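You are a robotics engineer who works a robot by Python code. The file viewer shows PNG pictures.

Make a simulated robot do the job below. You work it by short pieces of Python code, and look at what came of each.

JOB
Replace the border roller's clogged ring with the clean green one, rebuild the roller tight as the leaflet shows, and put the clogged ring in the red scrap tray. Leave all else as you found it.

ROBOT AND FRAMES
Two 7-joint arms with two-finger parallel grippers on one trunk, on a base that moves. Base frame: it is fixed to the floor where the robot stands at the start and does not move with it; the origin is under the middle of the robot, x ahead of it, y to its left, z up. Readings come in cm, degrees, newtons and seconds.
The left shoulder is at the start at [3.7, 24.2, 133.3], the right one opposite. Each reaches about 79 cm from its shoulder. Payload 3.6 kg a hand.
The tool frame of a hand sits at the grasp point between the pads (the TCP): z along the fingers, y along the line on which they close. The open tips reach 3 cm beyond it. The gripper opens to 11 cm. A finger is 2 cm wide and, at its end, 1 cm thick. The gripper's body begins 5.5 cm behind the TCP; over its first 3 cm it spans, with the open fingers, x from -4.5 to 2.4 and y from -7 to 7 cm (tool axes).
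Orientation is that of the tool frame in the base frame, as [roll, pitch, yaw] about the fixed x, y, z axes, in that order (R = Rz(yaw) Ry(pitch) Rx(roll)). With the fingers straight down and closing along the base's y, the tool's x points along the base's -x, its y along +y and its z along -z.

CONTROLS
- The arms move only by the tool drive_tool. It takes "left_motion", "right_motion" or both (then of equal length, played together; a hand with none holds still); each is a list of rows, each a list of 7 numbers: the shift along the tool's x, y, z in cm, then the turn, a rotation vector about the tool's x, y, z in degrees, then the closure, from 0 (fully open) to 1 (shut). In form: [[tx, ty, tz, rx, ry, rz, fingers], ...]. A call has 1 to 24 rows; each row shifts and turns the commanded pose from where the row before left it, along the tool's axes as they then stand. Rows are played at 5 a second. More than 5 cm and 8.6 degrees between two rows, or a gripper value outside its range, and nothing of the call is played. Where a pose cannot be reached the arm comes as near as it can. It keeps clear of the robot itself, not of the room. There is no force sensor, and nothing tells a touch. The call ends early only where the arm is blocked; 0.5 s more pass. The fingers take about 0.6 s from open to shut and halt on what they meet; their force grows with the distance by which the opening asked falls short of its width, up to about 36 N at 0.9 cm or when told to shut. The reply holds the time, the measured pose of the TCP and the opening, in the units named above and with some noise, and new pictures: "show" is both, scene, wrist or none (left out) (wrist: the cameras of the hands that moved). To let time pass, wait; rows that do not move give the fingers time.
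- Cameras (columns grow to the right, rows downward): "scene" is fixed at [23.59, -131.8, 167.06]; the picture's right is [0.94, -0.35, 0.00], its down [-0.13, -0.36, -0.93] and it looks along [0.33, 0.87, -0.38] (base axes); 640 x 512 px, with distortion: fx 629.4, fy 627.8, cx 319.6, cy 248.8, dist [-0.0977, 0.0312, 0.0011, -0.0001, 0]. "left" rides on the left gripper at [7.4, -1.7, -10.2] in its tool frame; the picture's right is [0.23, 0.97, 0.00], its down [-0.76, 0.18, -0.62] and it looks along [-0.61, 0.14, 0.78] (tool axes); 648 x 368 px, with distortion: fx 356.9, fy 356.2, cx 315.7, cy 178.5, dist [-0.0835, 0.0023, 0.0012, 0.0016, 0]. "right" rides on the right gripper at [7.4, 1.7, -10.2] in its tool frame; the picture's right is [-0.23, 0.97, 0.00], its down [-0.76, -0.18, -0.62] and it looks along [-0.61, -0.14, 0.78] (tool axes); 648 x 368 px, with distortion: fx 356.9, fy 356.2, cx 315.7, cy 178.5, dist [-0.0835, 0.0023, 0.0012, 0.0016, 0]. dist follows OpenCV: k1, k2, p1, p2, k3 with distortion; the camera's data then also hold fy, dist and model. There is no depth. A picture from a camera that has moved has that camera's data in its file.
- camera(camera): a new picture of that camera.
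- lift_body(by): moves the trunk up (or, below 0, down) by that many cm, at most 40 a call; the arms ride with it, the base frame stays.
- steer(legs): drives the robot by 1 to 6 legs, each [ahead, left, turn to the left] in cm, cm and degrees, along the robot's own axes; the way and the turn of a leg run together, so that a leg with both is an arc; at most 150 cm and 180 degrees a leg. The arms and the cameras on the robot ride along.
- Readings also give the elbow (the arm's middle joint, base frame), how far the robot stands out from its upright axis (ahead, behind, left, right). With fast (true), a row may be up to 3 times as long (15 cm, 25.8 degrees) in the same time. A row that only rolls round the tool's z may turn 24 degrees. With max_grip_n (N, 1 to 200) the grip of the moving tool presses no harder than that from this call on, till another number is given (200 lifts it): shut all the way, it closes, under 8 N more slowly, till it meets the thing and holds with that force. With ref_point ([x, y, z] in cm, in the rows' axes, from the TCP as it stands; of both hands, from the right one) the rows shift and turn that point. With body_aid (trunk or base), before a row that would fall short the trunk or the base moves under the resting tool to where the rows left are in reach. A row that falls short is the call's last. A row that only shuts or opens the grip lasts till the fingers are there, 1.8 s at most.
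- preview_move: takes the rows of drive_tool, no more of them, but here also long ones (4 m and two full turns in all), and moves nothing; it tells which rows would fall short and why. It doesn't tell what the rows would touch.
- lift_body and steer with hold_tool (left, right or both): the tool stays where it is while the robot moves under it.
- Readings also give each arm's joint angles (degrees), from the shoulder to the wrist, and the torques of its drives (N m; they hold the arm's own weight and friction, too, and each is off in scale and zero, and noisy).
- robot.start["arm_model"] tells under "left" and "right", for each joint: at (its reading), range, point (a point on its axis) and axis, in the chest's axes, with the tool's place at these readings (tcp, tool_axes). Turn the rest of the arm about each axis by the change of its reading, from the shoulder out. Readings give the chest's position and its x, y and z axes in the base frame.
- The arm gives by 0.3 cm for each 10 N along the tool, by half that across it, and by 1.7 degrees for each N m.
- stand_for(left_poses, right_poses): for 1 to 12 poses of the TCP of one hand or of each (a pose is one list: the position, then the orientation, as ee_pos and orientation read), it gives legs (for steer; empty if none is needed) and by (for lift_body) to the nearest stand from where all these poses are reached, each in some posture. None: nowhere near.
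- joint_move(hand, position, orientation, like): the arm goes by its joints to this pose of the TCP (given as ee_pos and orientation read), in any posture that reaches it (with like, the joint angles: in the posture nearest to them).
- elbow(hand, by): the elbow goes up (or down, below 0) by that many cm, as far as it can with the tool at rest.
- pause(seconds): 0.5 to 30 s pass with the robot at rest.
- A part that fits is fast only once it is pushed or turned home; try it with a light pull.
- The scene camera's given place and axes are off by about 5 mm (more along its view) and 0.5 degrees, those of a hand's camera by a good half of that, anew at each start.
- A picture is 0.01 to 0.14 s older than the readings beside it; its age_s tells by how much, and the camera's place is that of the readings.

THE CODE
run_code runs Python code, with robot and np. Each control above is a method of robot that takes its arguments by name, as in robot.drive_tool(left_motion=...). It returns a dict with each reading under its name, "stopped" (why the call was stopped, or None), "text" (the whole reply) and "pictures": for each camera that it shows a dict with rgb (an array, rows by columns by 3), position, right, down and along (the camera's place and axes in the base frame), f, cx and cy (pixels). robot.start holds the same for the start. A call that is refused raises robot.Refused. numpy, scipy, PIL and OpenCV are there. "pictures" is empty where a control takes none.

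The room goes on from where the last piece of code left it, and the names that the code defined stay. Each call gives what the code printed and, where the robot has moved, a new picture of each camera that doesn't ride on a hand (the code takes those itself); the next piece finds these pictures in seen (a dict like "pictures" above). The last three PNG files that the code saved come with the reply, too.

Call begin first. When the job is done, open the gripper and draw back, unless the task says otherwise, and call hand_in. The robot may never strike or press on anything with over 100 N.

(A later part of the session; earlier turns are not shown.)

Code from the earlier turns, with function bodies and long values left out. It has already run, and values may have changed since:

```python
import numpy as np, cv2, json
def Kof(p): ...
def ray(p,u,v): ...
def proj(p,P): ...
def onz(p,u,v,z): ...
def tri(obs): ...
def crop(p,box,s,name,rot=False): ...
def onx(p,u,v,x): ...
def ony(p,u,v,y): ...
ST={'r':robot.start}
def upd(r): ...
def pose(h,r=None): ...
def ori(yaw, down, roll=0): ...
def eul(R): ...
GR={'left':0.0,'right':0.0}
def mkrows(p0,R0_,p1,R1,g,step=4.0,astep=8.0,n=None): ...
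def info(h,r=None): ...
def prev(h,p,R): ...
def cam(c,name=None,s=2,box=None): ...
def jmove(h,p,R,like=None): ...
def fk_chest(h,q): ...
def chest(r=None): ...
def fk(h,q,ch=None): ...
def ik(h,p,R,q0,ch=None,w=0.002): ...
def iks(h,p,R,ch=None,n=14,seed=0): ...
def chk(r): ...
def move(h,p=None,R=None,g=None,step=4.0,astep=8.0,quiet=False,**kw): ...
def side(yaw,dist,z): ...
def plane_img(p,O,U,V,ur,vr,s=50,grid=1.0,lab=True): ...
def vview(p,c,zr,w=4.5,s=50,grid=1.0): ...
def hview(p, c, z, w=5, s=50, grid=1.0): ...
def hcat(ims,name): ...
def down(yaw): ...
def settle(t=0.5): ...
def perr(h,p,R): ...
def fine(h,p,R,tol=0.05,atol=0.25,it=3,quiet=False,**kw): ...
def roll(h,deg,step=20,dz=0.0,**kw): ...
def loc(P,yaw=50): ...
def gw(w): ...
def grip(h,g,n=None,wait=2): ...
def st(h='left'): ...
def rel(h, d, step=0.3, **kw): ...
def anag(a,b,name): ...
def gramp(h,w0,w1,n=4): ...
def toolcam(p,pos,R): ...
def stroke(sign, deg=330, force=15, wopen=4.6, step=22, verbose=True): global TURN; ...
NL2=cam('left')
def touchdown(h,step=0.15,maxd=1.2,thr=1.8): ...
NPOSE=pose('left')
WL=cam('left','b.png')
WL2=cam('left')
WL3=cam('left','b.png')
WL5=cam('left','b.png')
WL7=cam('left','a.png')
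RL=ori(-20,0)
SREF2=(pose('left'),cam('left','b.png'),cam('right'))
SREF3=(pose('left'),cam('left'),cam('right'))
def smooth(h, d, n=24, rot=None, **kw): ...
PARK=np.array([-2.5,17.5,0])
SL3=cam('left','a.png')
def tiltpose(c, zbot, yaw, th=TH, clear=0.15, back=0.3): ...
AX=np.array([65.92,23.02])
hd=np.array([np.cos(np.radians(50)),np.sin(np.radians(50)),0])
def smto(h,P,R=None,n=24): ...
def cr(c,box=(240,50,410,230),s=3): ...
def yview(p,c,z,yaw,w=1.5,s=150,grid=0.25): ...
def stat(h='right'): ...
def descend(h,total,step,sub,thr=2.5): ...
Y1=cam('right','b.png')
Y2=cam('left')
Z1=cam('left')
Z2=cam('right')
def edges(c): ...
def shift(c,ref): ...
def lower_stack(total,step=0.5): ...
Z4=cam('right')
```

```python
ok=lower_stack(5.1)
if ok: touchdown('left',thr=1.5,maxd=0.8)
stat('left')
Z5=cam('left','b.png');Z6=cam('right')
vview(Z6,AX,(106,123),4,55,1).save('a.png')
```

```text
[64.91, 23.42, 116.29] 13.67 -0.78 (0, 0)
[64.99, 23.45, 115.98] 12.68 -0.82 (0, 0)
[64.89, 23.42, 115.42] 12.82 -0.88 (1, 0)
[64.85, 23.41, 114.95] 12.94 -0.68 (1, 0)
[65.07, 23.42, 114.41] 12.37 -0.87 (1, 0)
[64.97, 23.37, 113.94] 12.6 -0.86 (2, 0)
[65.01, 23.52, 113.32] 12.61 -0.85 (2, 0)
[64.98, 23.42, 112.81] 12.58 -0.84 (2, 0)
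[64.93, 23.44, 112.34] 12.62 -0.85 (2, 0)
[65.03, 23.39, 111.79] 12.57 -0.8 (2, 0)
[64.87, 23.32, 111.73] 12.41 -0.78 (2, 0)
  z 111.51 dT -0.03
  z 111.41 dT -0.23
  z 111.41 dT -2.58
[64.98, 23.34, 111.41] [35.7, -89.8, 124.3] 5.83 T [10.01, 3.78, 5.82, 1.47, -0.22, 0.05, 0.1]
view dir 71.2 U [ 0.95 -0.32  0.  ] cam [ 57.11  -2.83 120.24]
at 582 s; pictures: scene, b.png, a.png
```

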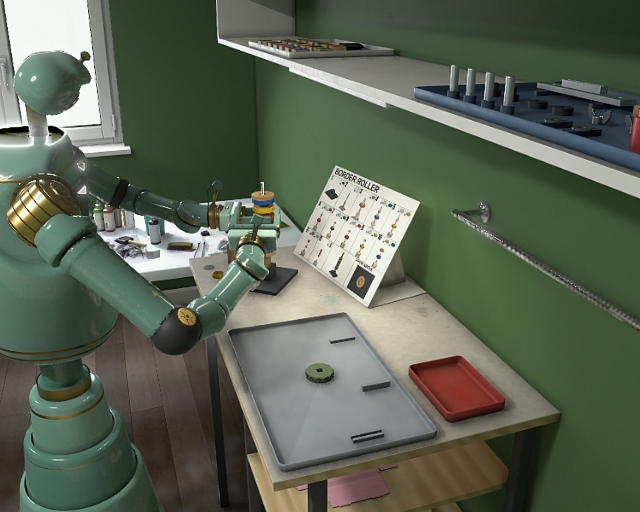

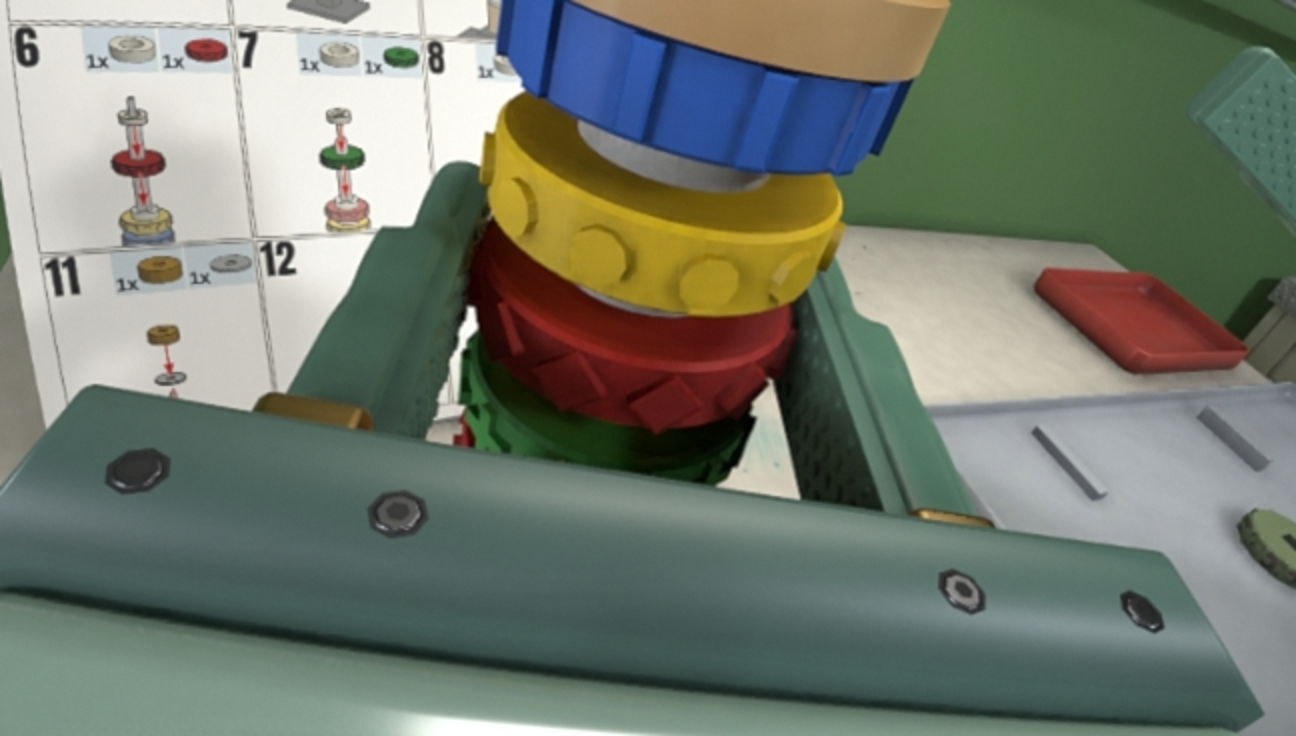

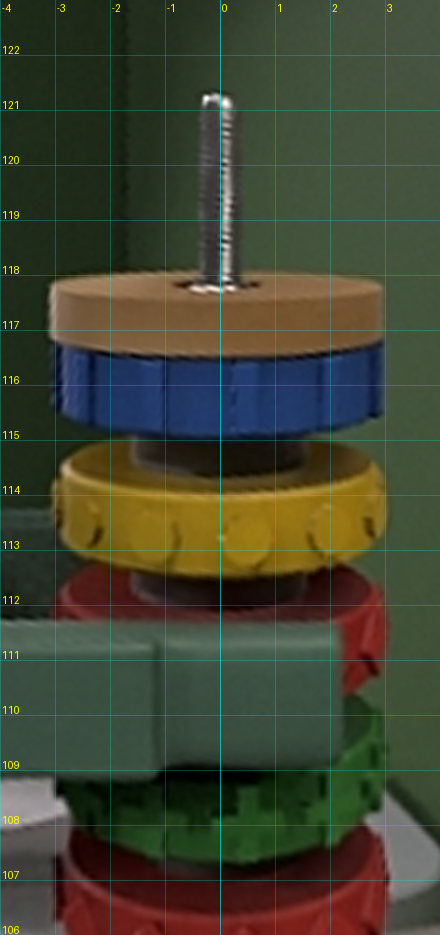

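```python
rel('left',[0,0,0.15])
gramp('left',5.8,6.8,4);gramp('left',7.5,9,2)
rel('left',-RL[:,2]*8.5,1.5);Z7=cam('left','a.png')
move('left',[57,36,120],RL,step=3)
move('left',[57,46,130],ori(-10,0),step=3)
q,e=ik('left',np.array([52,48,132.]),down(40),[138.2,62.8,-110.9,91.7,160,-139.4,-57.9]);print(q,e)
jmove('left',[52,48,132],down(40),like=[float(a) for a in q])
move('right',side(50,9,116),ori(50,-22),step=2,astep=5)
settle();Z8=cam('right','b.png')
```

```text
[64.98, 23.46, 111.48] [62.1, -89.9, 98.0] 6.81 J7 -77.7 T [12.23, 2.56, 6.92, 2.32, -0.56, -0.16, 0.03]
[64.95, 23.46, 111.5] [82.7, -89.9, 77.3] 9.03 J7 -77.8 T [12.08, 3.5, 6.95, 2.5, -0.5, -0.15, 0.02]
left pos [56.92, 36.24, 120.11] ori [103.6, -89.9, 56.3] w 9.03 J [33.3, 82.9, -50.0, 134.7, -24.7, -37.5, -62.0] elb [19.15, 62.8, 125.87] t 587.8 stop None
left pos [56.85, 45.93, 129.82] ori [30.6, -89.9, 139.7] w 9.03 J [38.9, 102.5, -42.4, 133.6, -11.4, -32.8, -56.1] elb [13.32, 63.04, 135.69] t 589.2 stop None
[ 137.71   62.99 -110.86   92.33  163.   -138.36  -58.09] 0.008357573037812947
left pos [52.04, 48.01, 131.88] ori [179.9, -0.1, 40.3] w 9.03 J [139.2, 63.0, -112.4, 92.7, 162.7, -137.5, -58.6] elb [26.66, 58.84, 141.05] t 592.9 stop None
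right pos [60.29, 15.87, 115.86] ori [0.7, -67.9, -130.6] w 9.01 J [28.0, 6.5, -44.6, 95.3, -7.0, 5.8, -152.9] elb [28.97, -17.38, 102.89] t 594.2 stop None
at 595 s; pictures: scene, a.png, b.png
```

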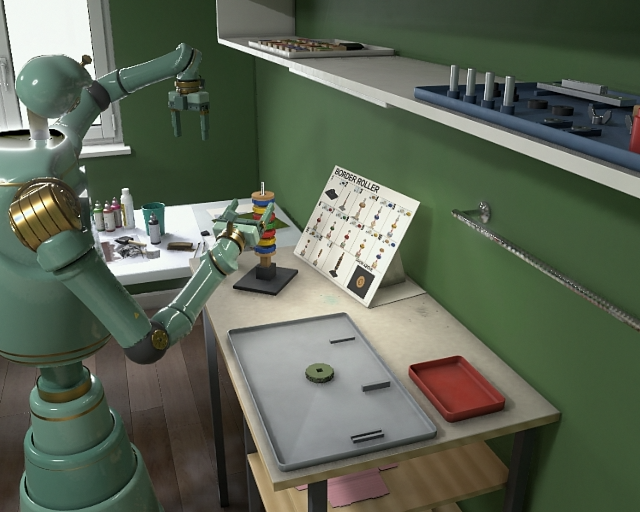

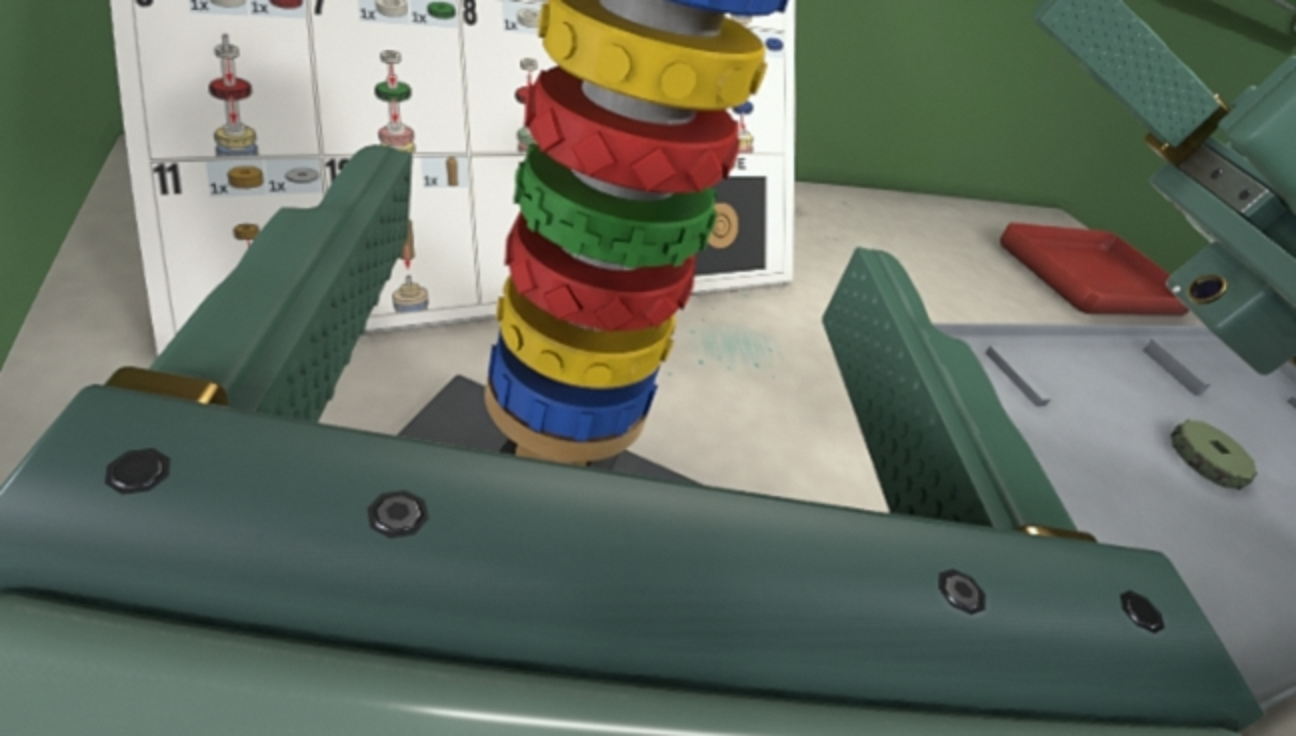

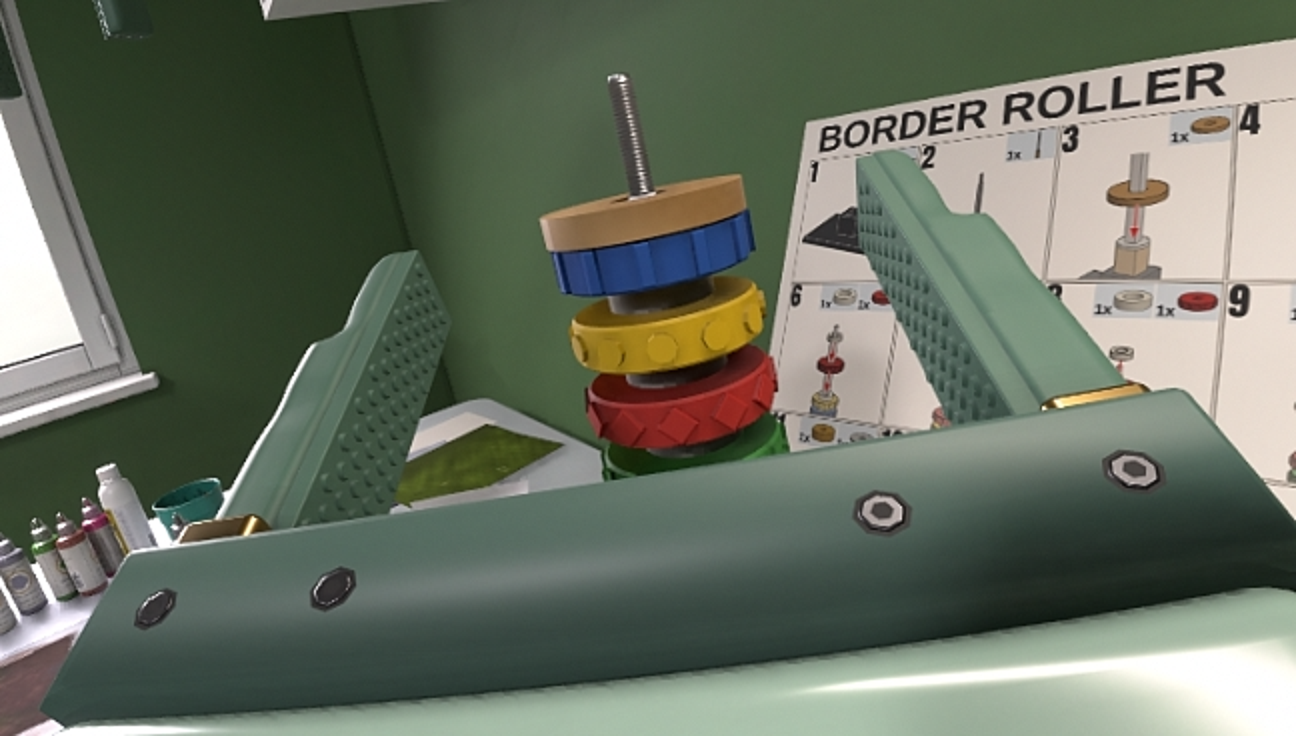

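```python
hcat([cr(c,(265,60,375,165),2.4) for c in (WL,WL2,WL3,WL5,WL7)],'a.png')
GR['left']=gw(5)
roll('left',-140)
move('left',[53.15,38.25,112],down(180),step=4)
fine('left',[53.15,38.25,97.0],down(180),it=1,step=3)
AA1=cam('left','b.png')
hview(AA1,(53.15,38.25),92.3,2.2,130,0.5).save('c.png')
```

```text
left pos [53.2, 38.19, 112.13] ori [-179.8, -0.1, 179.9] w 5.04 J [119.0, 57.7, -120.6, 109.9, 127.4, -92.3, 75.2] elb [32.06, 57.58, 136.92] t 598.2 stop None
left at [53.21 38.34 96.97] err [-0.06 -0.09  0.03] [-0.2  0.2 -0.4] J [97.9, 53.3, -123.1, 103.5, 104.7, -71.3, 71.2] w 5.04
at 601 s; pictures: scene, a.png, b.png, c.png
```

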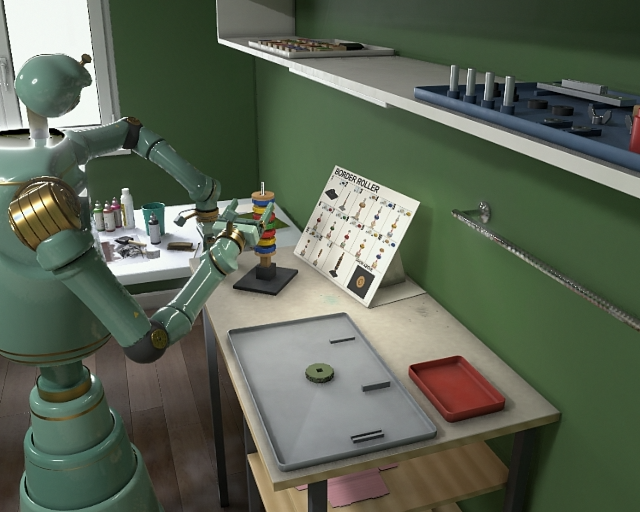

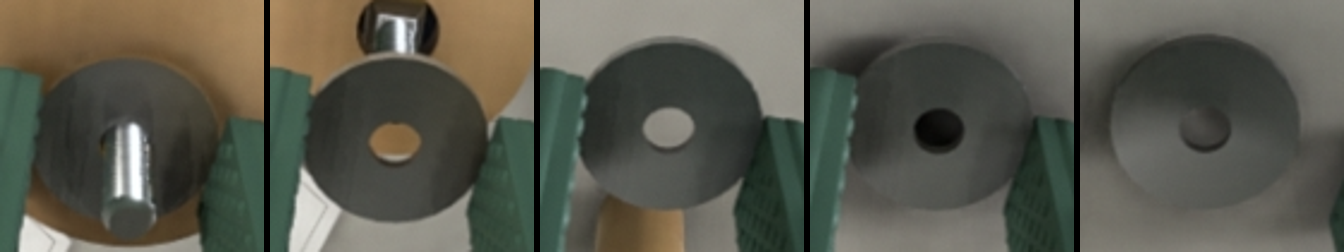

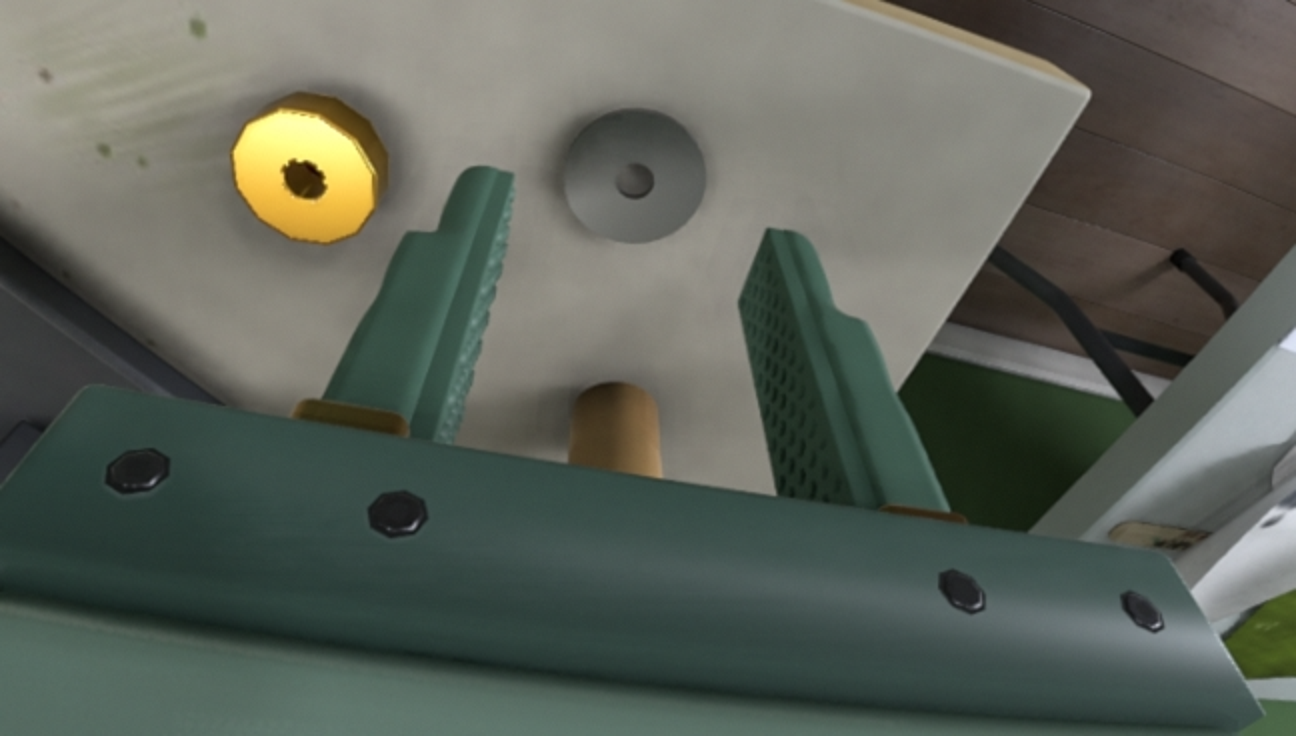

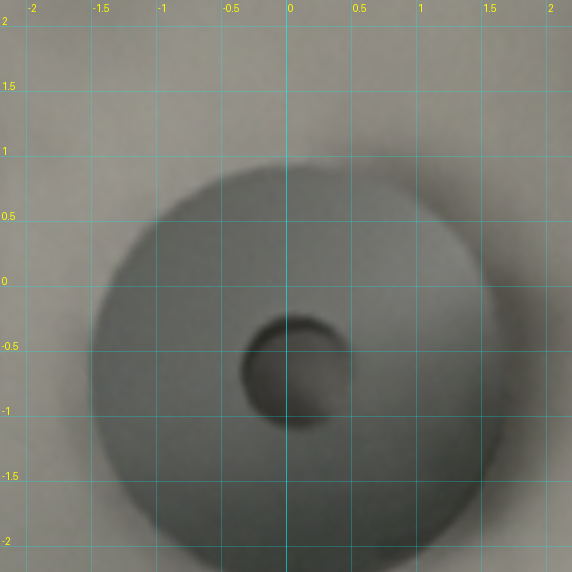

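```python
GR['left']=gw(4.3)
fine('left',[52.68,38.17,95.35],down(180),it=1,step=0.6)
touchdown('left',step=0.1,maxd=0.8,thr=1.0)
rel('left',[0,0,0.1]);stat('left')
w0=cam('left')
grip('left',gw(3.6));grip('left',1.0,n=20);stat('left')
w1=cam('left')
rel('left',[0,0,1.0],0.15);stat('left');w2=cam('left')
settle(3);stat('left');w3=cam('left')
hcat([cr(c,(265,60,375,165),3) for c in (w0,w1,w2,w3)],'a.png')
```

```text
left at [52.63 38.18 95.12] err [ 0.05 -0.01  0.23] [ 0.2  0.  -0. ] J [95.2, 52.8, -123.1, 102.7, 102.5, -69.0, 70.4] w 4.32
  z 95.13 dT -0.21
  z 94.93 dT 0.18
  z 94.92 dT -0.64
  z 94.92 dT -2.12
[52.68, 38.11, 94.92] [180.0, 0.0, -180.0] 4.32 T [12.63, 0.48, 5.41, -0.99, -0.06, 0.07, 0.05]
!! stopped in row 1 (left hand): the arm was blocked; the commanded pose is now the measured one
left pos [52.65, 38.14, 94.92] ori [180.0, 0.0, -180.0] w 3.61 J [95.0, 52.6, -123.1, 102.5, 102.2, -68.9, 70.6] elb [35.59, 55.55, 129.3] t 608.4 stop stopped in row 1 (left hand): the arm was blocked; the commanded pose is now the measured one
left pos [52.67, 38.12, 94.94] ori [180.0, -0.1, -180.0] w 2.9 J [94.9, 52.6, -123.0, 102.4, 102.4, -69.0, 70.5] elb [35.59, 55.55, 129.3] t 609.5 stop None
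[52.67, 38.12, 94.94] [180.0, -0.1, -180.0] 2.9 T [12.82, -0.54, 6.53, -1.33, 0.05, -0.05, -0.01]
[52.62, 38.02, 96.15] [180.0, -0.1, -180.0] 2.9 T [14.23, -0.87, 6.82, -1.19, 0.17, -0.05, 0.09]
[52.64, 38.0, 96.16] [180.0, -0.1, -180.0] 2.9 T [13.73, -0.37, 6.6, -1.09, 0.11, 0.03, 0.04]
at 614 s; pictures: scene, a.png
```

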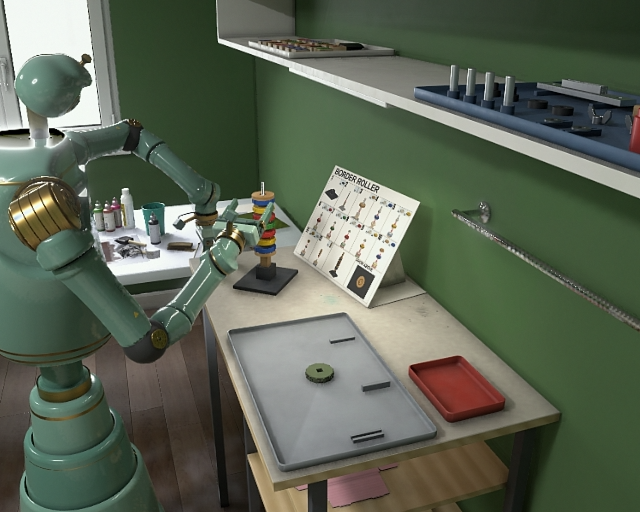

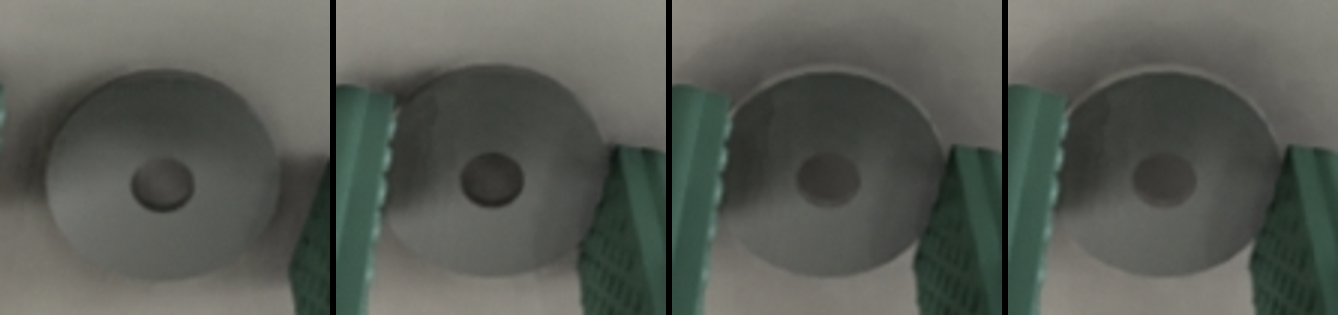

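```python
smto('left',[54,37.5,110],down(180),n=16);w4=cam('left')
smto('left',[56,36,125.8],down(180),n=18);w5=cam('left')
smto('left',[66.0,23.0,125.8],down(180),n=20);w6=cam('left')
fine('left',[66.0,23.0,124.75],down(180),it=1,step=0.4)
w7=cam('left');r7=cam('right')
hcat([cr(c,(265,60,375,165),3) for c in (w4,w5,w6,w7)],'a.png')
zt=pose('left')[0][2]-2.68
hcat([hview(w7,AX,zt,1.8,120,0.25),hview(w7,AX,121.1,1.8,120,0.25),vview(r7,AX,(119.5,123.1),2,120,0.25)],'b.png')
```

```text
left pos [54.26, 37.6, 109.89] ori [180.0, -0.1, -180.0] w 2.9 J [113.8, 55.6, -119.1, 107.4, 123.8, -89.5, 74.5] elb [33.54, 56.92, 135.93] t 617.7 stop None
left pos [55.8, 36.07, 125.71] ori [180.0, -0.1, -180.0] w 2.9 J [132.8, 48.1, -118.1, 97.2, 150.4, -109.3, 77.9] elb [32.8, 53.54, 143.61] t 621.6 stop None
left pos [65.94, 22.97, 125.99] ori [-179.8, 0.3, 180.0] w 2.9 J [119.8, 18.6, -110.8, 62.7, 153.3, -111.1, 76.1] elb [42.08, 39.39, 143.04] t 626.0 stop None
left at [ 65.97  22.95 124.75] err [0.03 0.05 0.  ] [-0.2 -0.1  0. ] J [118.7, 18.8, -110.9, 63.3, 152.0, -110.1, 75.9] w 2.9
view dir 54.9 U [ 0.82 -0.58  0.  ] cam [ 53.69   5.62 118.92]
at 629 s; pictures: scene, a.png, b.png
```

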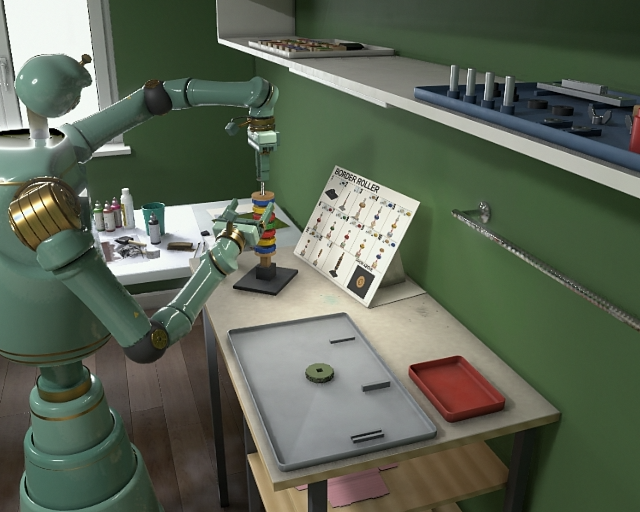

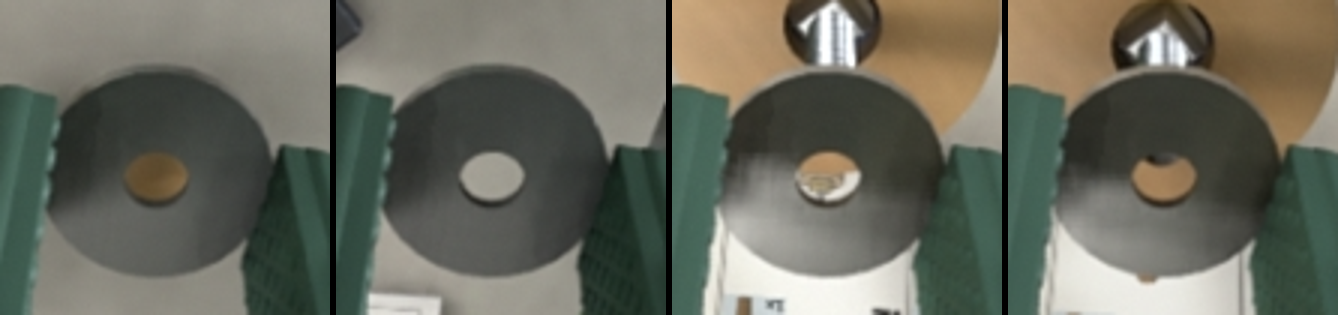

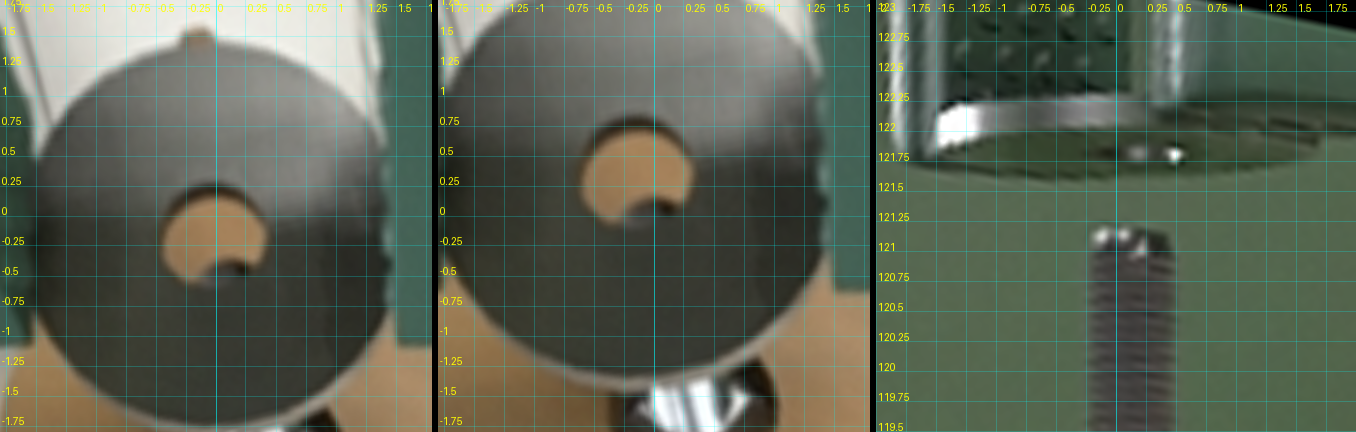

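```python
rel('left',[0,-0.04,-0.45],0.15);settle();stat('left')
w8=cam('left');r8=cam('right')
zt=pose('left')[0][2]-2.68
hcat([hview(w8,AX,zt,1.,200,0.25),hview(w8,AX,121.1,1.,200,0.25),vview(r8,AX,(120.3,122.3),2,140,0.25)],'b.png')
```

```text
[65.95, 22.91, 124.43] [179.8, -0.1, 180.0] 2.9 T [18.54, 0.01, 6.0, -3.7, 0.12, -0.01, 0.05]
view dir 54.9 U [ 0.82 -0.57  0.  ] cam [ 53.7    5.62 118.92]
at 630 s; pictures: scene, b.png
```

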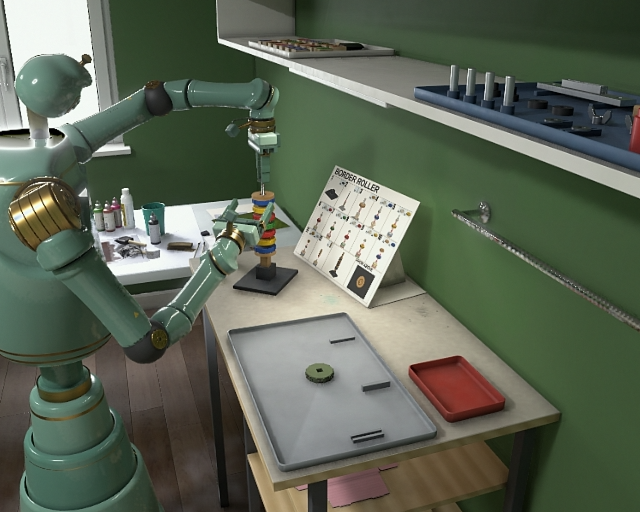

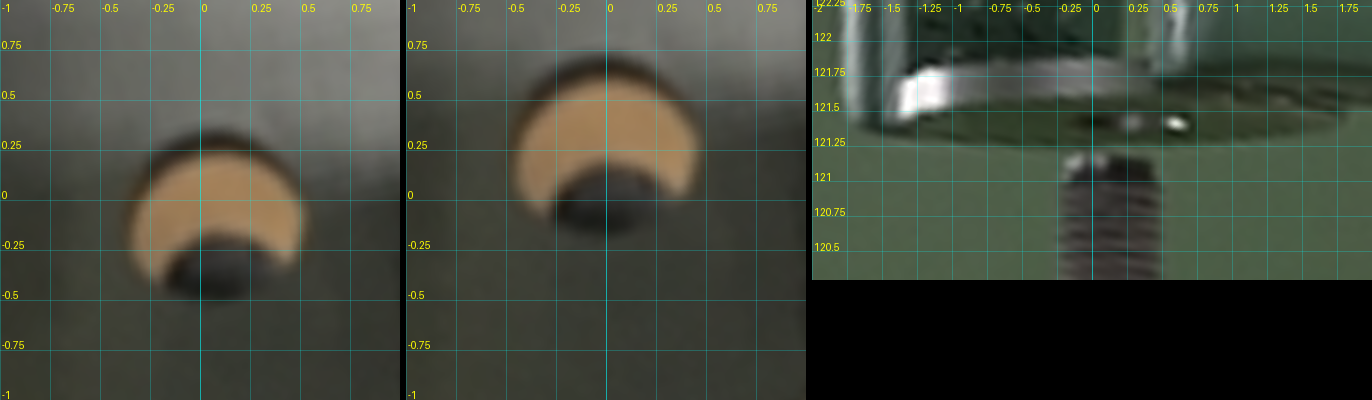

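```python
rel('left',[-0.06,0.05,-0.1]);stat('left')
ims=[cam('left')];rs=[cam('right')]
for i in range(3):
    rel('left',[0,0,-0.25],0.12);stat('left');ims.append(cam('left'));rs.append(cam('right'))
    if ST['r']['left_joint torques'][0]<17: break
hcat([cr(c,(265,60,375,165),3) for c in ims],'a.png')
hcat([vview(c,AX,(119.5,122.5),2,82,0.5) for c in rs],'b.png')
```

```text
[65.96, 23.0, 124.39] [179.8, -0.1, 179.9] 2.9 T [18.57, 0.13, 6.09, -3.77, 0.14, -0.04, 0.05]
[65.94, 22.96, 124.29] [179.8, -0.1, 180.0] 2.9 T [17.85, 0.25, 6.02, -3.58, 0.06, 0.03, 0.01]
[65.92, 22.98, 123.89] [179.8, -0.1, 180.0] 2.9 T [18.18, 0.31, 6.05, -3.65, 0.07, 0.03, 0.06]
[65.99, 22.97, 123.67] [179.8, -0.1, 180.0] 2.9 T [18.04, 0.24, 6.12, -3.55, 0.06, 0.06, 0.05]
view dir 54.9 U [ 0.82 -0.58  0.  ] cam [ 53.69   5.62 118.92]
view dir 54.9 U [ 0.82 -0.58  0.  ] cam [ 53.69   5.63 118.92]
view dir 54.9 U [ 0.82 -0.58  0.  ] cam [ 53.69   5.62 118.92]
view dir 54.9 U [ 0.82 -0.58  0.  ] cam [ 53.69   5.62 118.92]
at 634 s; pictures: scene, a.png, b.png
```

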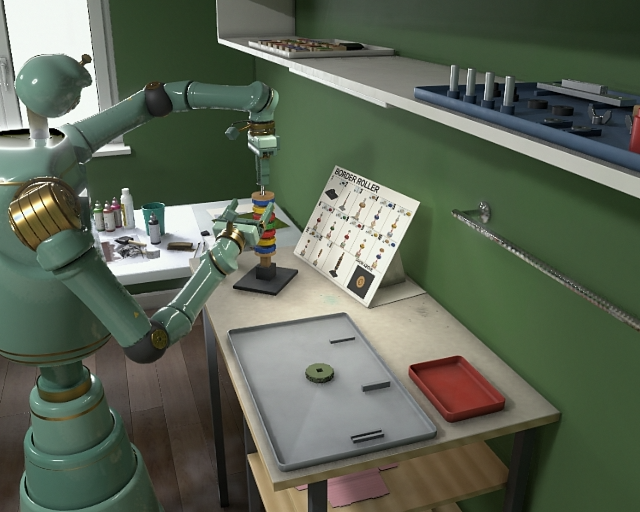

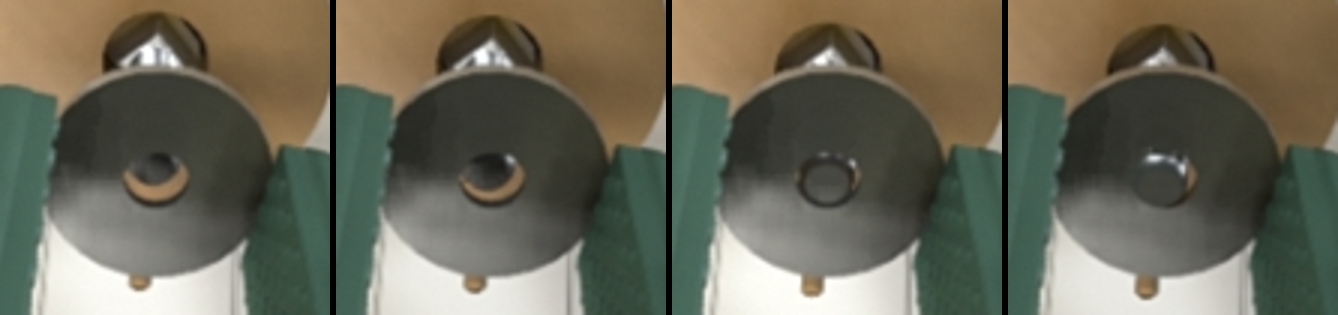

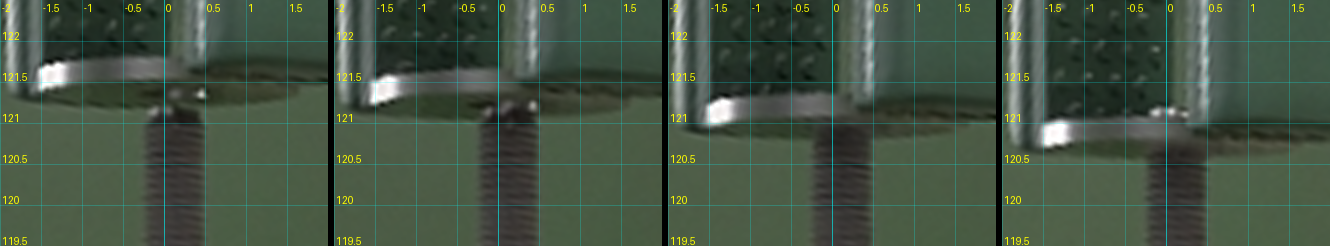

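```python
ok=descend('left',2.7,0.9,0.2,thr=2.0)
rs=[cam('right')]
if ok: touchdown('left',step=0.1,maxd=0.6,thr=1.2)
rs.append(cam('right'))
rel('left',[0,0,0.15])
gramp('left',3.0,3.8,4);gramp('left',4.2,5,2)
rel('left',[0,0,5],1.0);rs.append(cam('right'))
hcat([vview(c,AX,(116,122),3,75,0.5) for c in rs],'a.png')
AB=cam('left','b.png')
```

```text
[65.9, 23.19, 122.75] [179.8, -0.1, 180.0] 2.9 T [17.97, 0.33, 6.13, -3.43, 0.05, 0.05, 0.02]
[66.07, 22.93, 121.81] [179.8, -0.1, 179.9] 2.9 T [18.16, 0.34, 6.14, -3.27, 0.08, 0.08, 0.07]
[66.02, 23.04, 120.93] [179.8, -0.1, 180.0] 2.9 T [17.9, 0.22, 6.44, -3.27, 0.05, 0.09, 0.01]
  z 120.9 dT -0.14
  z 120.62 dT -0.2
  z 120.62 dT -1.04
  z 120.62 dT -2.14
[65.88, 22.98, 120.74] [180.0, 0.4, 179.9] 3.56 J7 75.4 T [18.38, 0.33, 6.28, -3.68, 0.12, 0.02, 0.02]
[65.88, 22.94, 120.73] [180.0, 0.3, 179.9] 4.95 J7 75.4 T [18.39, -0.49, 6.37, -3.35, 0.06, 0.05, 0.04]
view dir 54.9 U [ 0.82 -0.58  0.  ] cam [ 53.69   5.62 118.92]
view dir 54.8 U [ 0.82 -0.58  0.  ] cam [ 53.66   5.61 118.94]
view dir 54.9 U [ 0.82 -0.58  0.  ] cam [ 53.68   5.62 118.92]
at 645 s; pictures: scene, a.png, b.png
```

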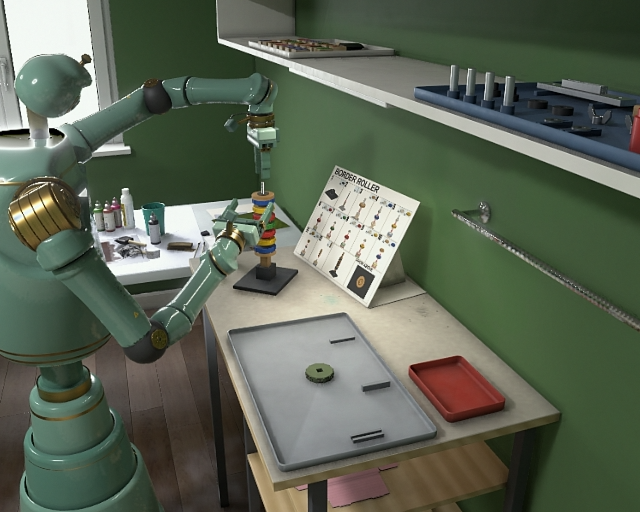

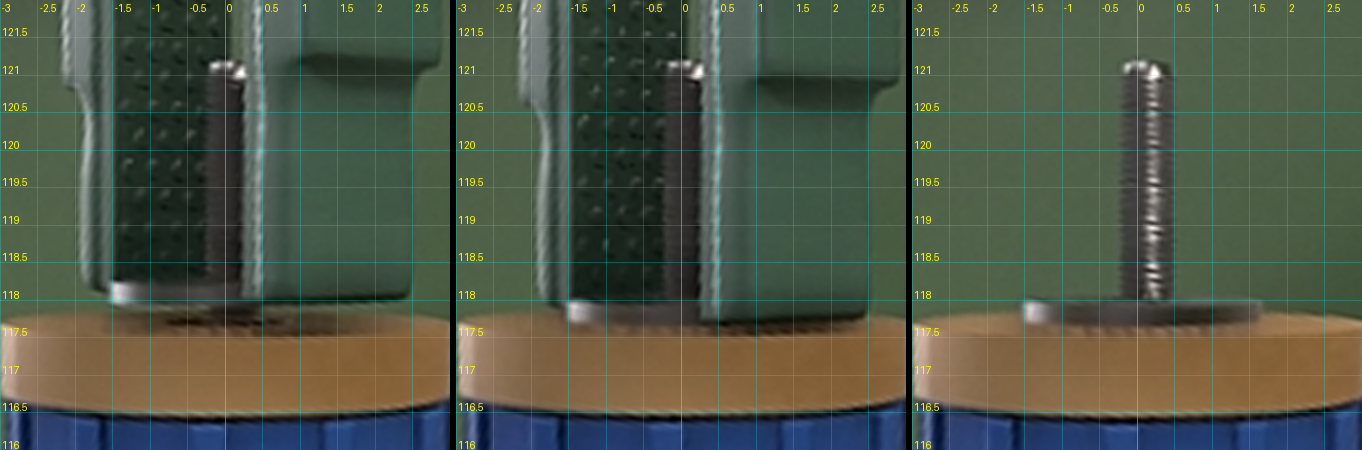

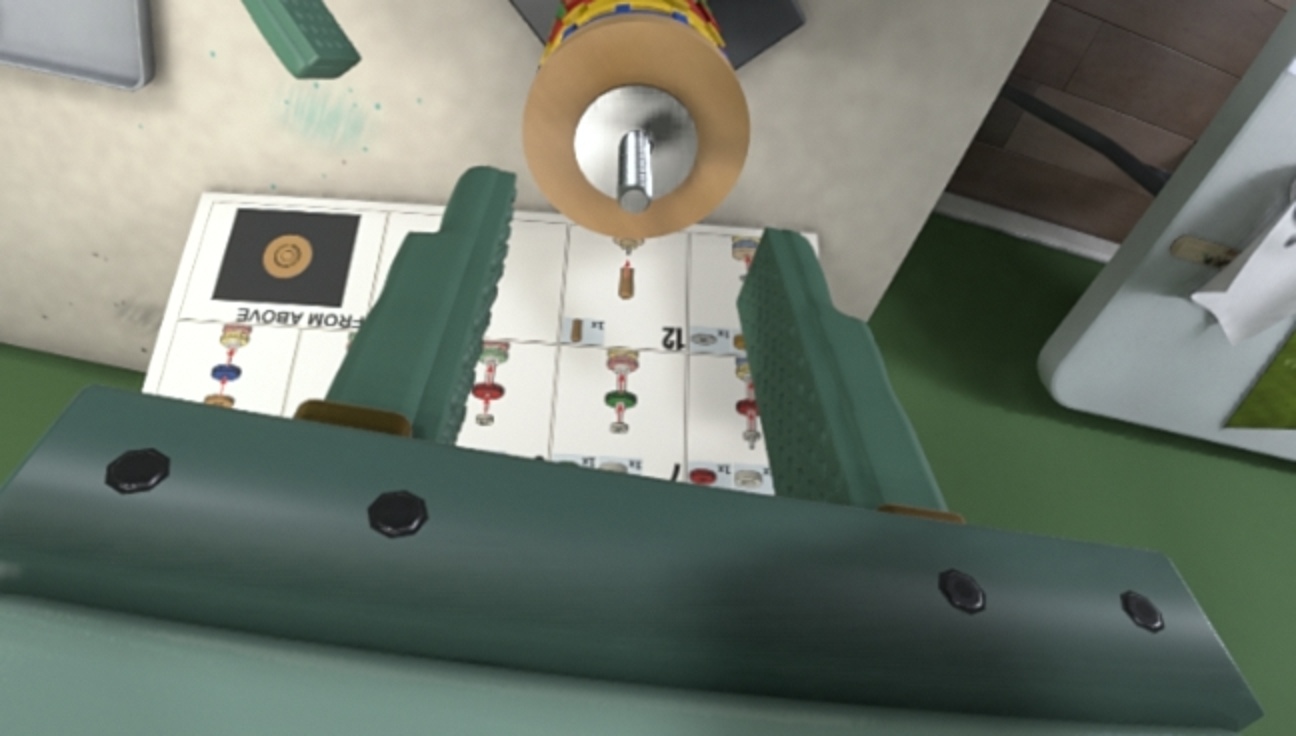

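```python
print(NPOSE[0])
move('left',[57,35,125],down(150),step=4)
move('left',[53.95,31.1,104],down(137.3),step=4)
fine('left',[53.95,31.1,97.0],down(137.3),it=1,step=2)
n0=cam('left','b.png')
hview(n0,(53.95,31.1),93.15,2.2,130,0.5).save('a.png')
```

```text
[53.97 31.15 95.13]
left pos [56.97, 35.11, 125.14] ori [-179.9, 0.2, 150.1] w 4.95 J [121.8, 48.3, -104.5, 95.1, 148.2, -116.9, 54.7] elb [34.88, 53.75, 140.71] t 646.6 stop None
left pos [53.83, 31.07, 104.15] ori [179.9, -0.5, 137.1] w 4.95 J [95.7, 48.2, -105.6, 107.8, 114.1, -91.5, 44.2] elb [37.36, 53.5, 130.41] t 648.4 stop None
left at [53.98 31.17 96.94] err [-0.03 -0.07  0.06] [ 0.22 -0.2   0.1 ] J [86.0, 46.4, -106.0, 102.8, 103.8, -83.4, 40.3] w 4.95
at 651 s; pictures: scene, b.png, a.png
```

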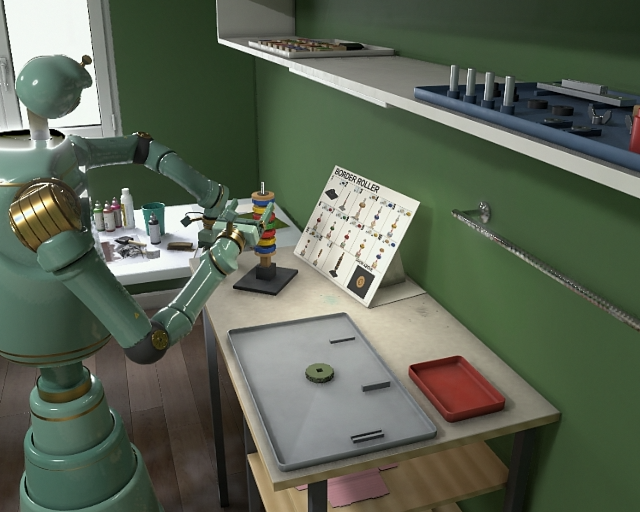

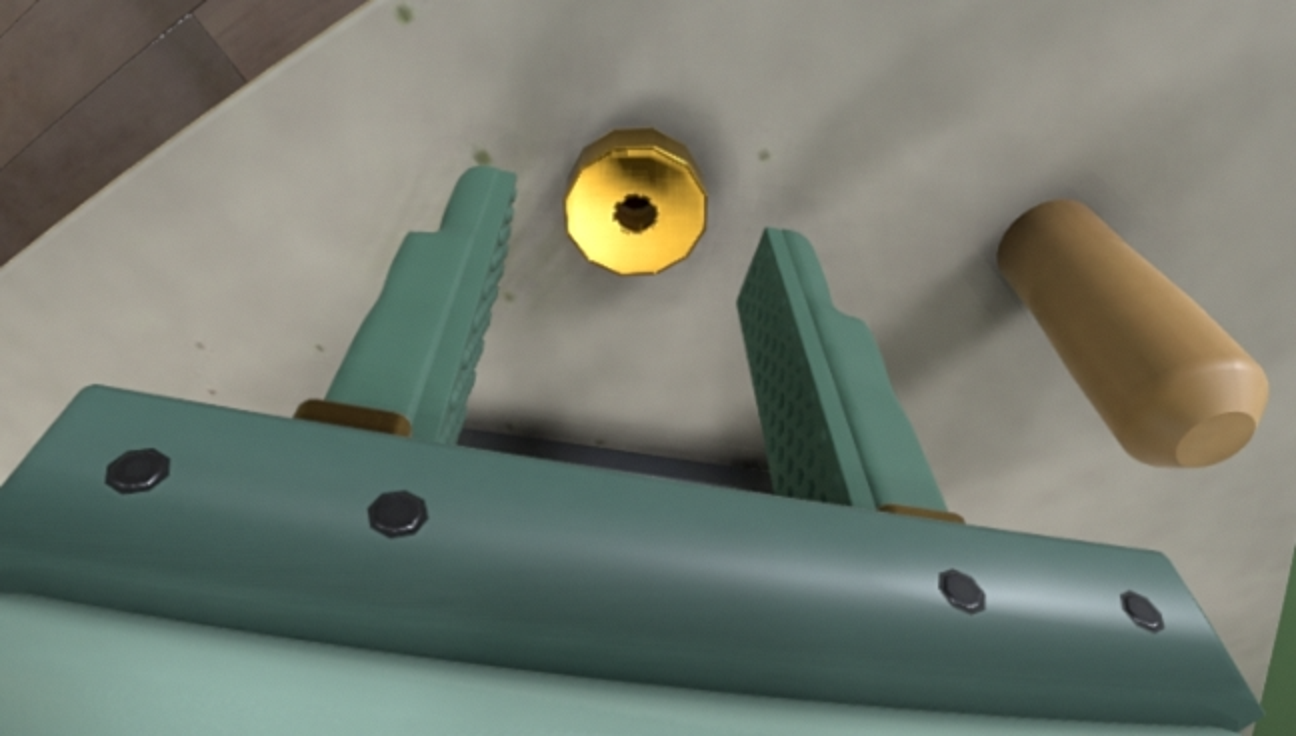

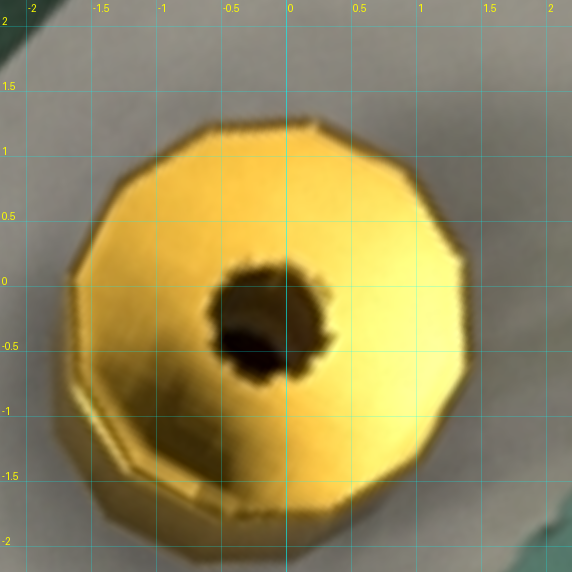

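```python
RN=down(152)
move('left',[53.85,31.1,96.5],RN,step=1)
fine('left',[53.85,31.1,95.2],RN,it=1,step=0.6)
grip('left',gw(3.7));grip('left',1.0,n=25);stat('left');NG=pose('left')
n1=cam('left')
rel('left',[0,0,1.0],0.25)
smto('left',[54,32,110],RN,n=12)
smto('left',[56,35,126],RN,n=14)
smto('left',[65.95,22.98,126],RN,n=16)
fine('left',[65.95,22.98,124.75],RN,it=1,step=0.4)
n2=cam('left');r9=cam('right')
hcat([cr(c,(265,60,375,175),4) for c in (n1,n2,NL2)],'a.png')
zt=pose('left')[0][2]-(NG[0][2]-93.15)
hcat([hview(n2,AX,zt,1.8,120,0.25),hview(n2,AX,117.7,1.8,120,0.25),vview(r9,AX,(119.5,123.1),2,120,0.25)],'b.png')
```

```text
left pos [53.91, 31.17, 96.7] ori [179.8, 0.2, 152.3] w 4.95 J [86.3, 46.2, -107.1, 103.1, 102.6, -82.3, 55.8] elb [37.81, 52.85, 126.43] t 652.1 stop None
left at [54.04 30.93 95.31] err [-0.19  0.17 -0.11] [-0.18  0.09 -0.2 ] J [84.3, 45.2, -107.1, 101.3, 101.0, -80.9, 54.9] w 4.95
left pos [54.02, 30.92, 95.27] ori [179.8, 0.0, 152.2] w 3.67 J [84.3, 45.2, -107.1, 101.3, 101.0, -80.9, 54.9] elb [37.82, 52.42, 125.44] t 655.4 stop None
left pos [53.9, 30.92, 95.13] ori [179.9, -0.1, 152.2] w 2.98 J [84.4, 45.1, -107.1, 101.3, 101.2, -81.0, 54.9] elb [37.94, 52.04, 125.41] t 656.2 stop None
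[53.9, 30.92, 95.13] [179.9, -0.1, 152.2] 2.98 T [15.03, 0.45, 7.1, -0.39, 0.07, 0.03, 0.05]
left pos [54.03, 32.18, 110.06] ori [179.9, 0.1, 151.7] w 2.98 J [102.4, 50.5, -104.3, 108.7, 122.5, -97.4, 58.8] elb [36.35, 54.61, 133.58] t 660.0 stop None
left pos [56.14, 34.92, 126.06] ori [180.0, -0.1, 152.0] w 2.98 J [122.3, 49.0, -103.6, 96.8, 149.6, -118.6, 59.0] elb [34.36, 54.0, 140.88] t 663.1 stop None
left pos [65.77, 23.04, 125.9] ori [-179.9, -0.1, 152.0] w 2.98 J [114.8, 19.9, -101.3, 62.7, 149.3, -118.1, 53.8] elb [42.61, 40.02, 141.17] t 666.6 stop None
left at [ 65.89  22.92 124.75] err [0.06 0.06 0.  ] [ 0.04 -0.14 -0.  ] J [113.5, 20.4, -101.1, 64.0, 147.4, -116.4, 53.6] w 2.98
view dir 54.9 U [ 0.82 -0.58  0.  ] cam [ 53.69   5.63 118.92]
at 669 s; pictures: scene, a.png, b.png
```

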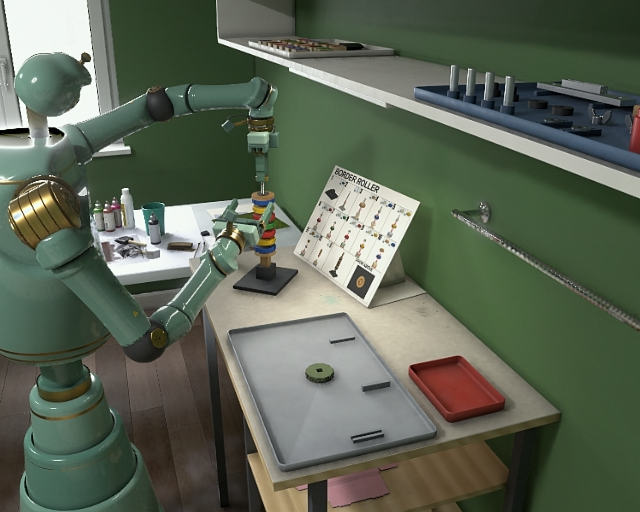

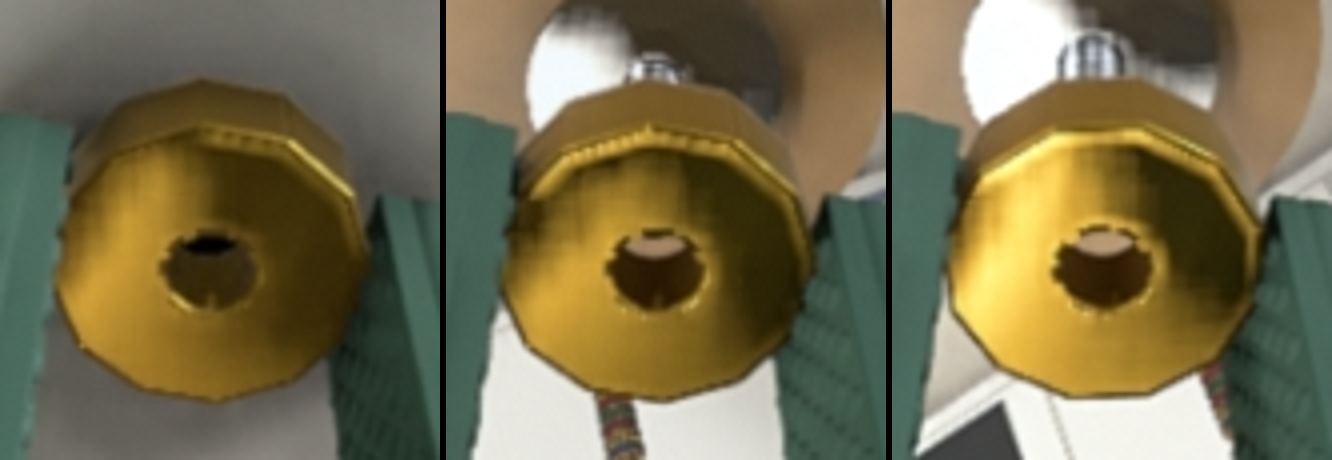

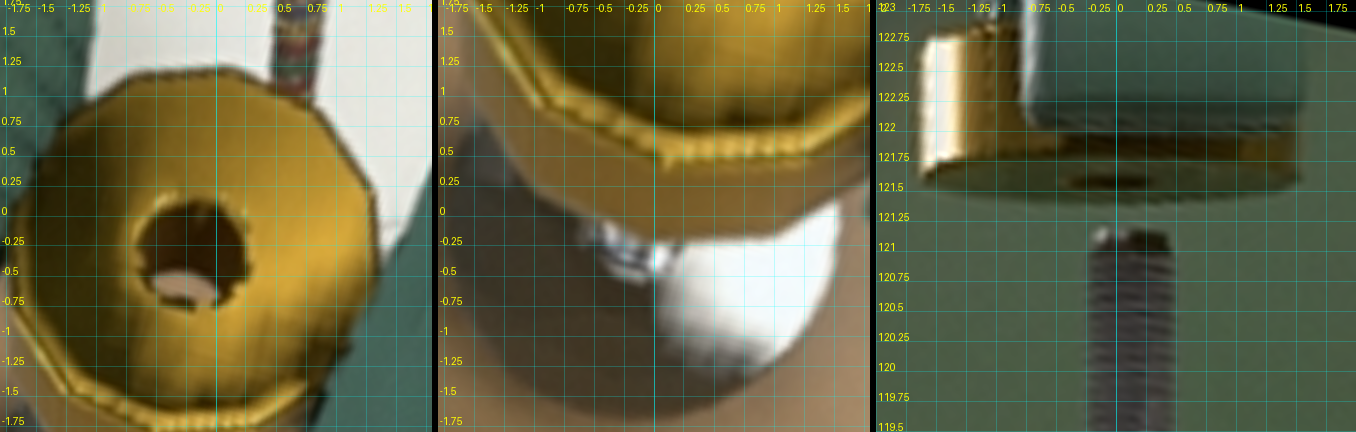

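```python
rel('left',[0.18,-0.05,-0.2],0.15);settle();stat('left')
n3=cam('left');r10=cam('right')
hcat([cr(n3,(265,50,375,175),4),cr(NL2,(265,50,375,175),4),vview(r10,AX,(119.5,123.1),2,120,0.25)],'a.png')
```

```text
[66.01, 23.06, 124.53] [-179.9, -0.1, 152.0] 2.98 T [18.92, -0.13, 6.52, -2.91, 0.09, 0.01, 0.04]
view dir 54.9 U [ 0.82 -0.57  0.  ] cam [ 53.7    5.62 118.92]
at 670 s; pictures: scene, a.png
```

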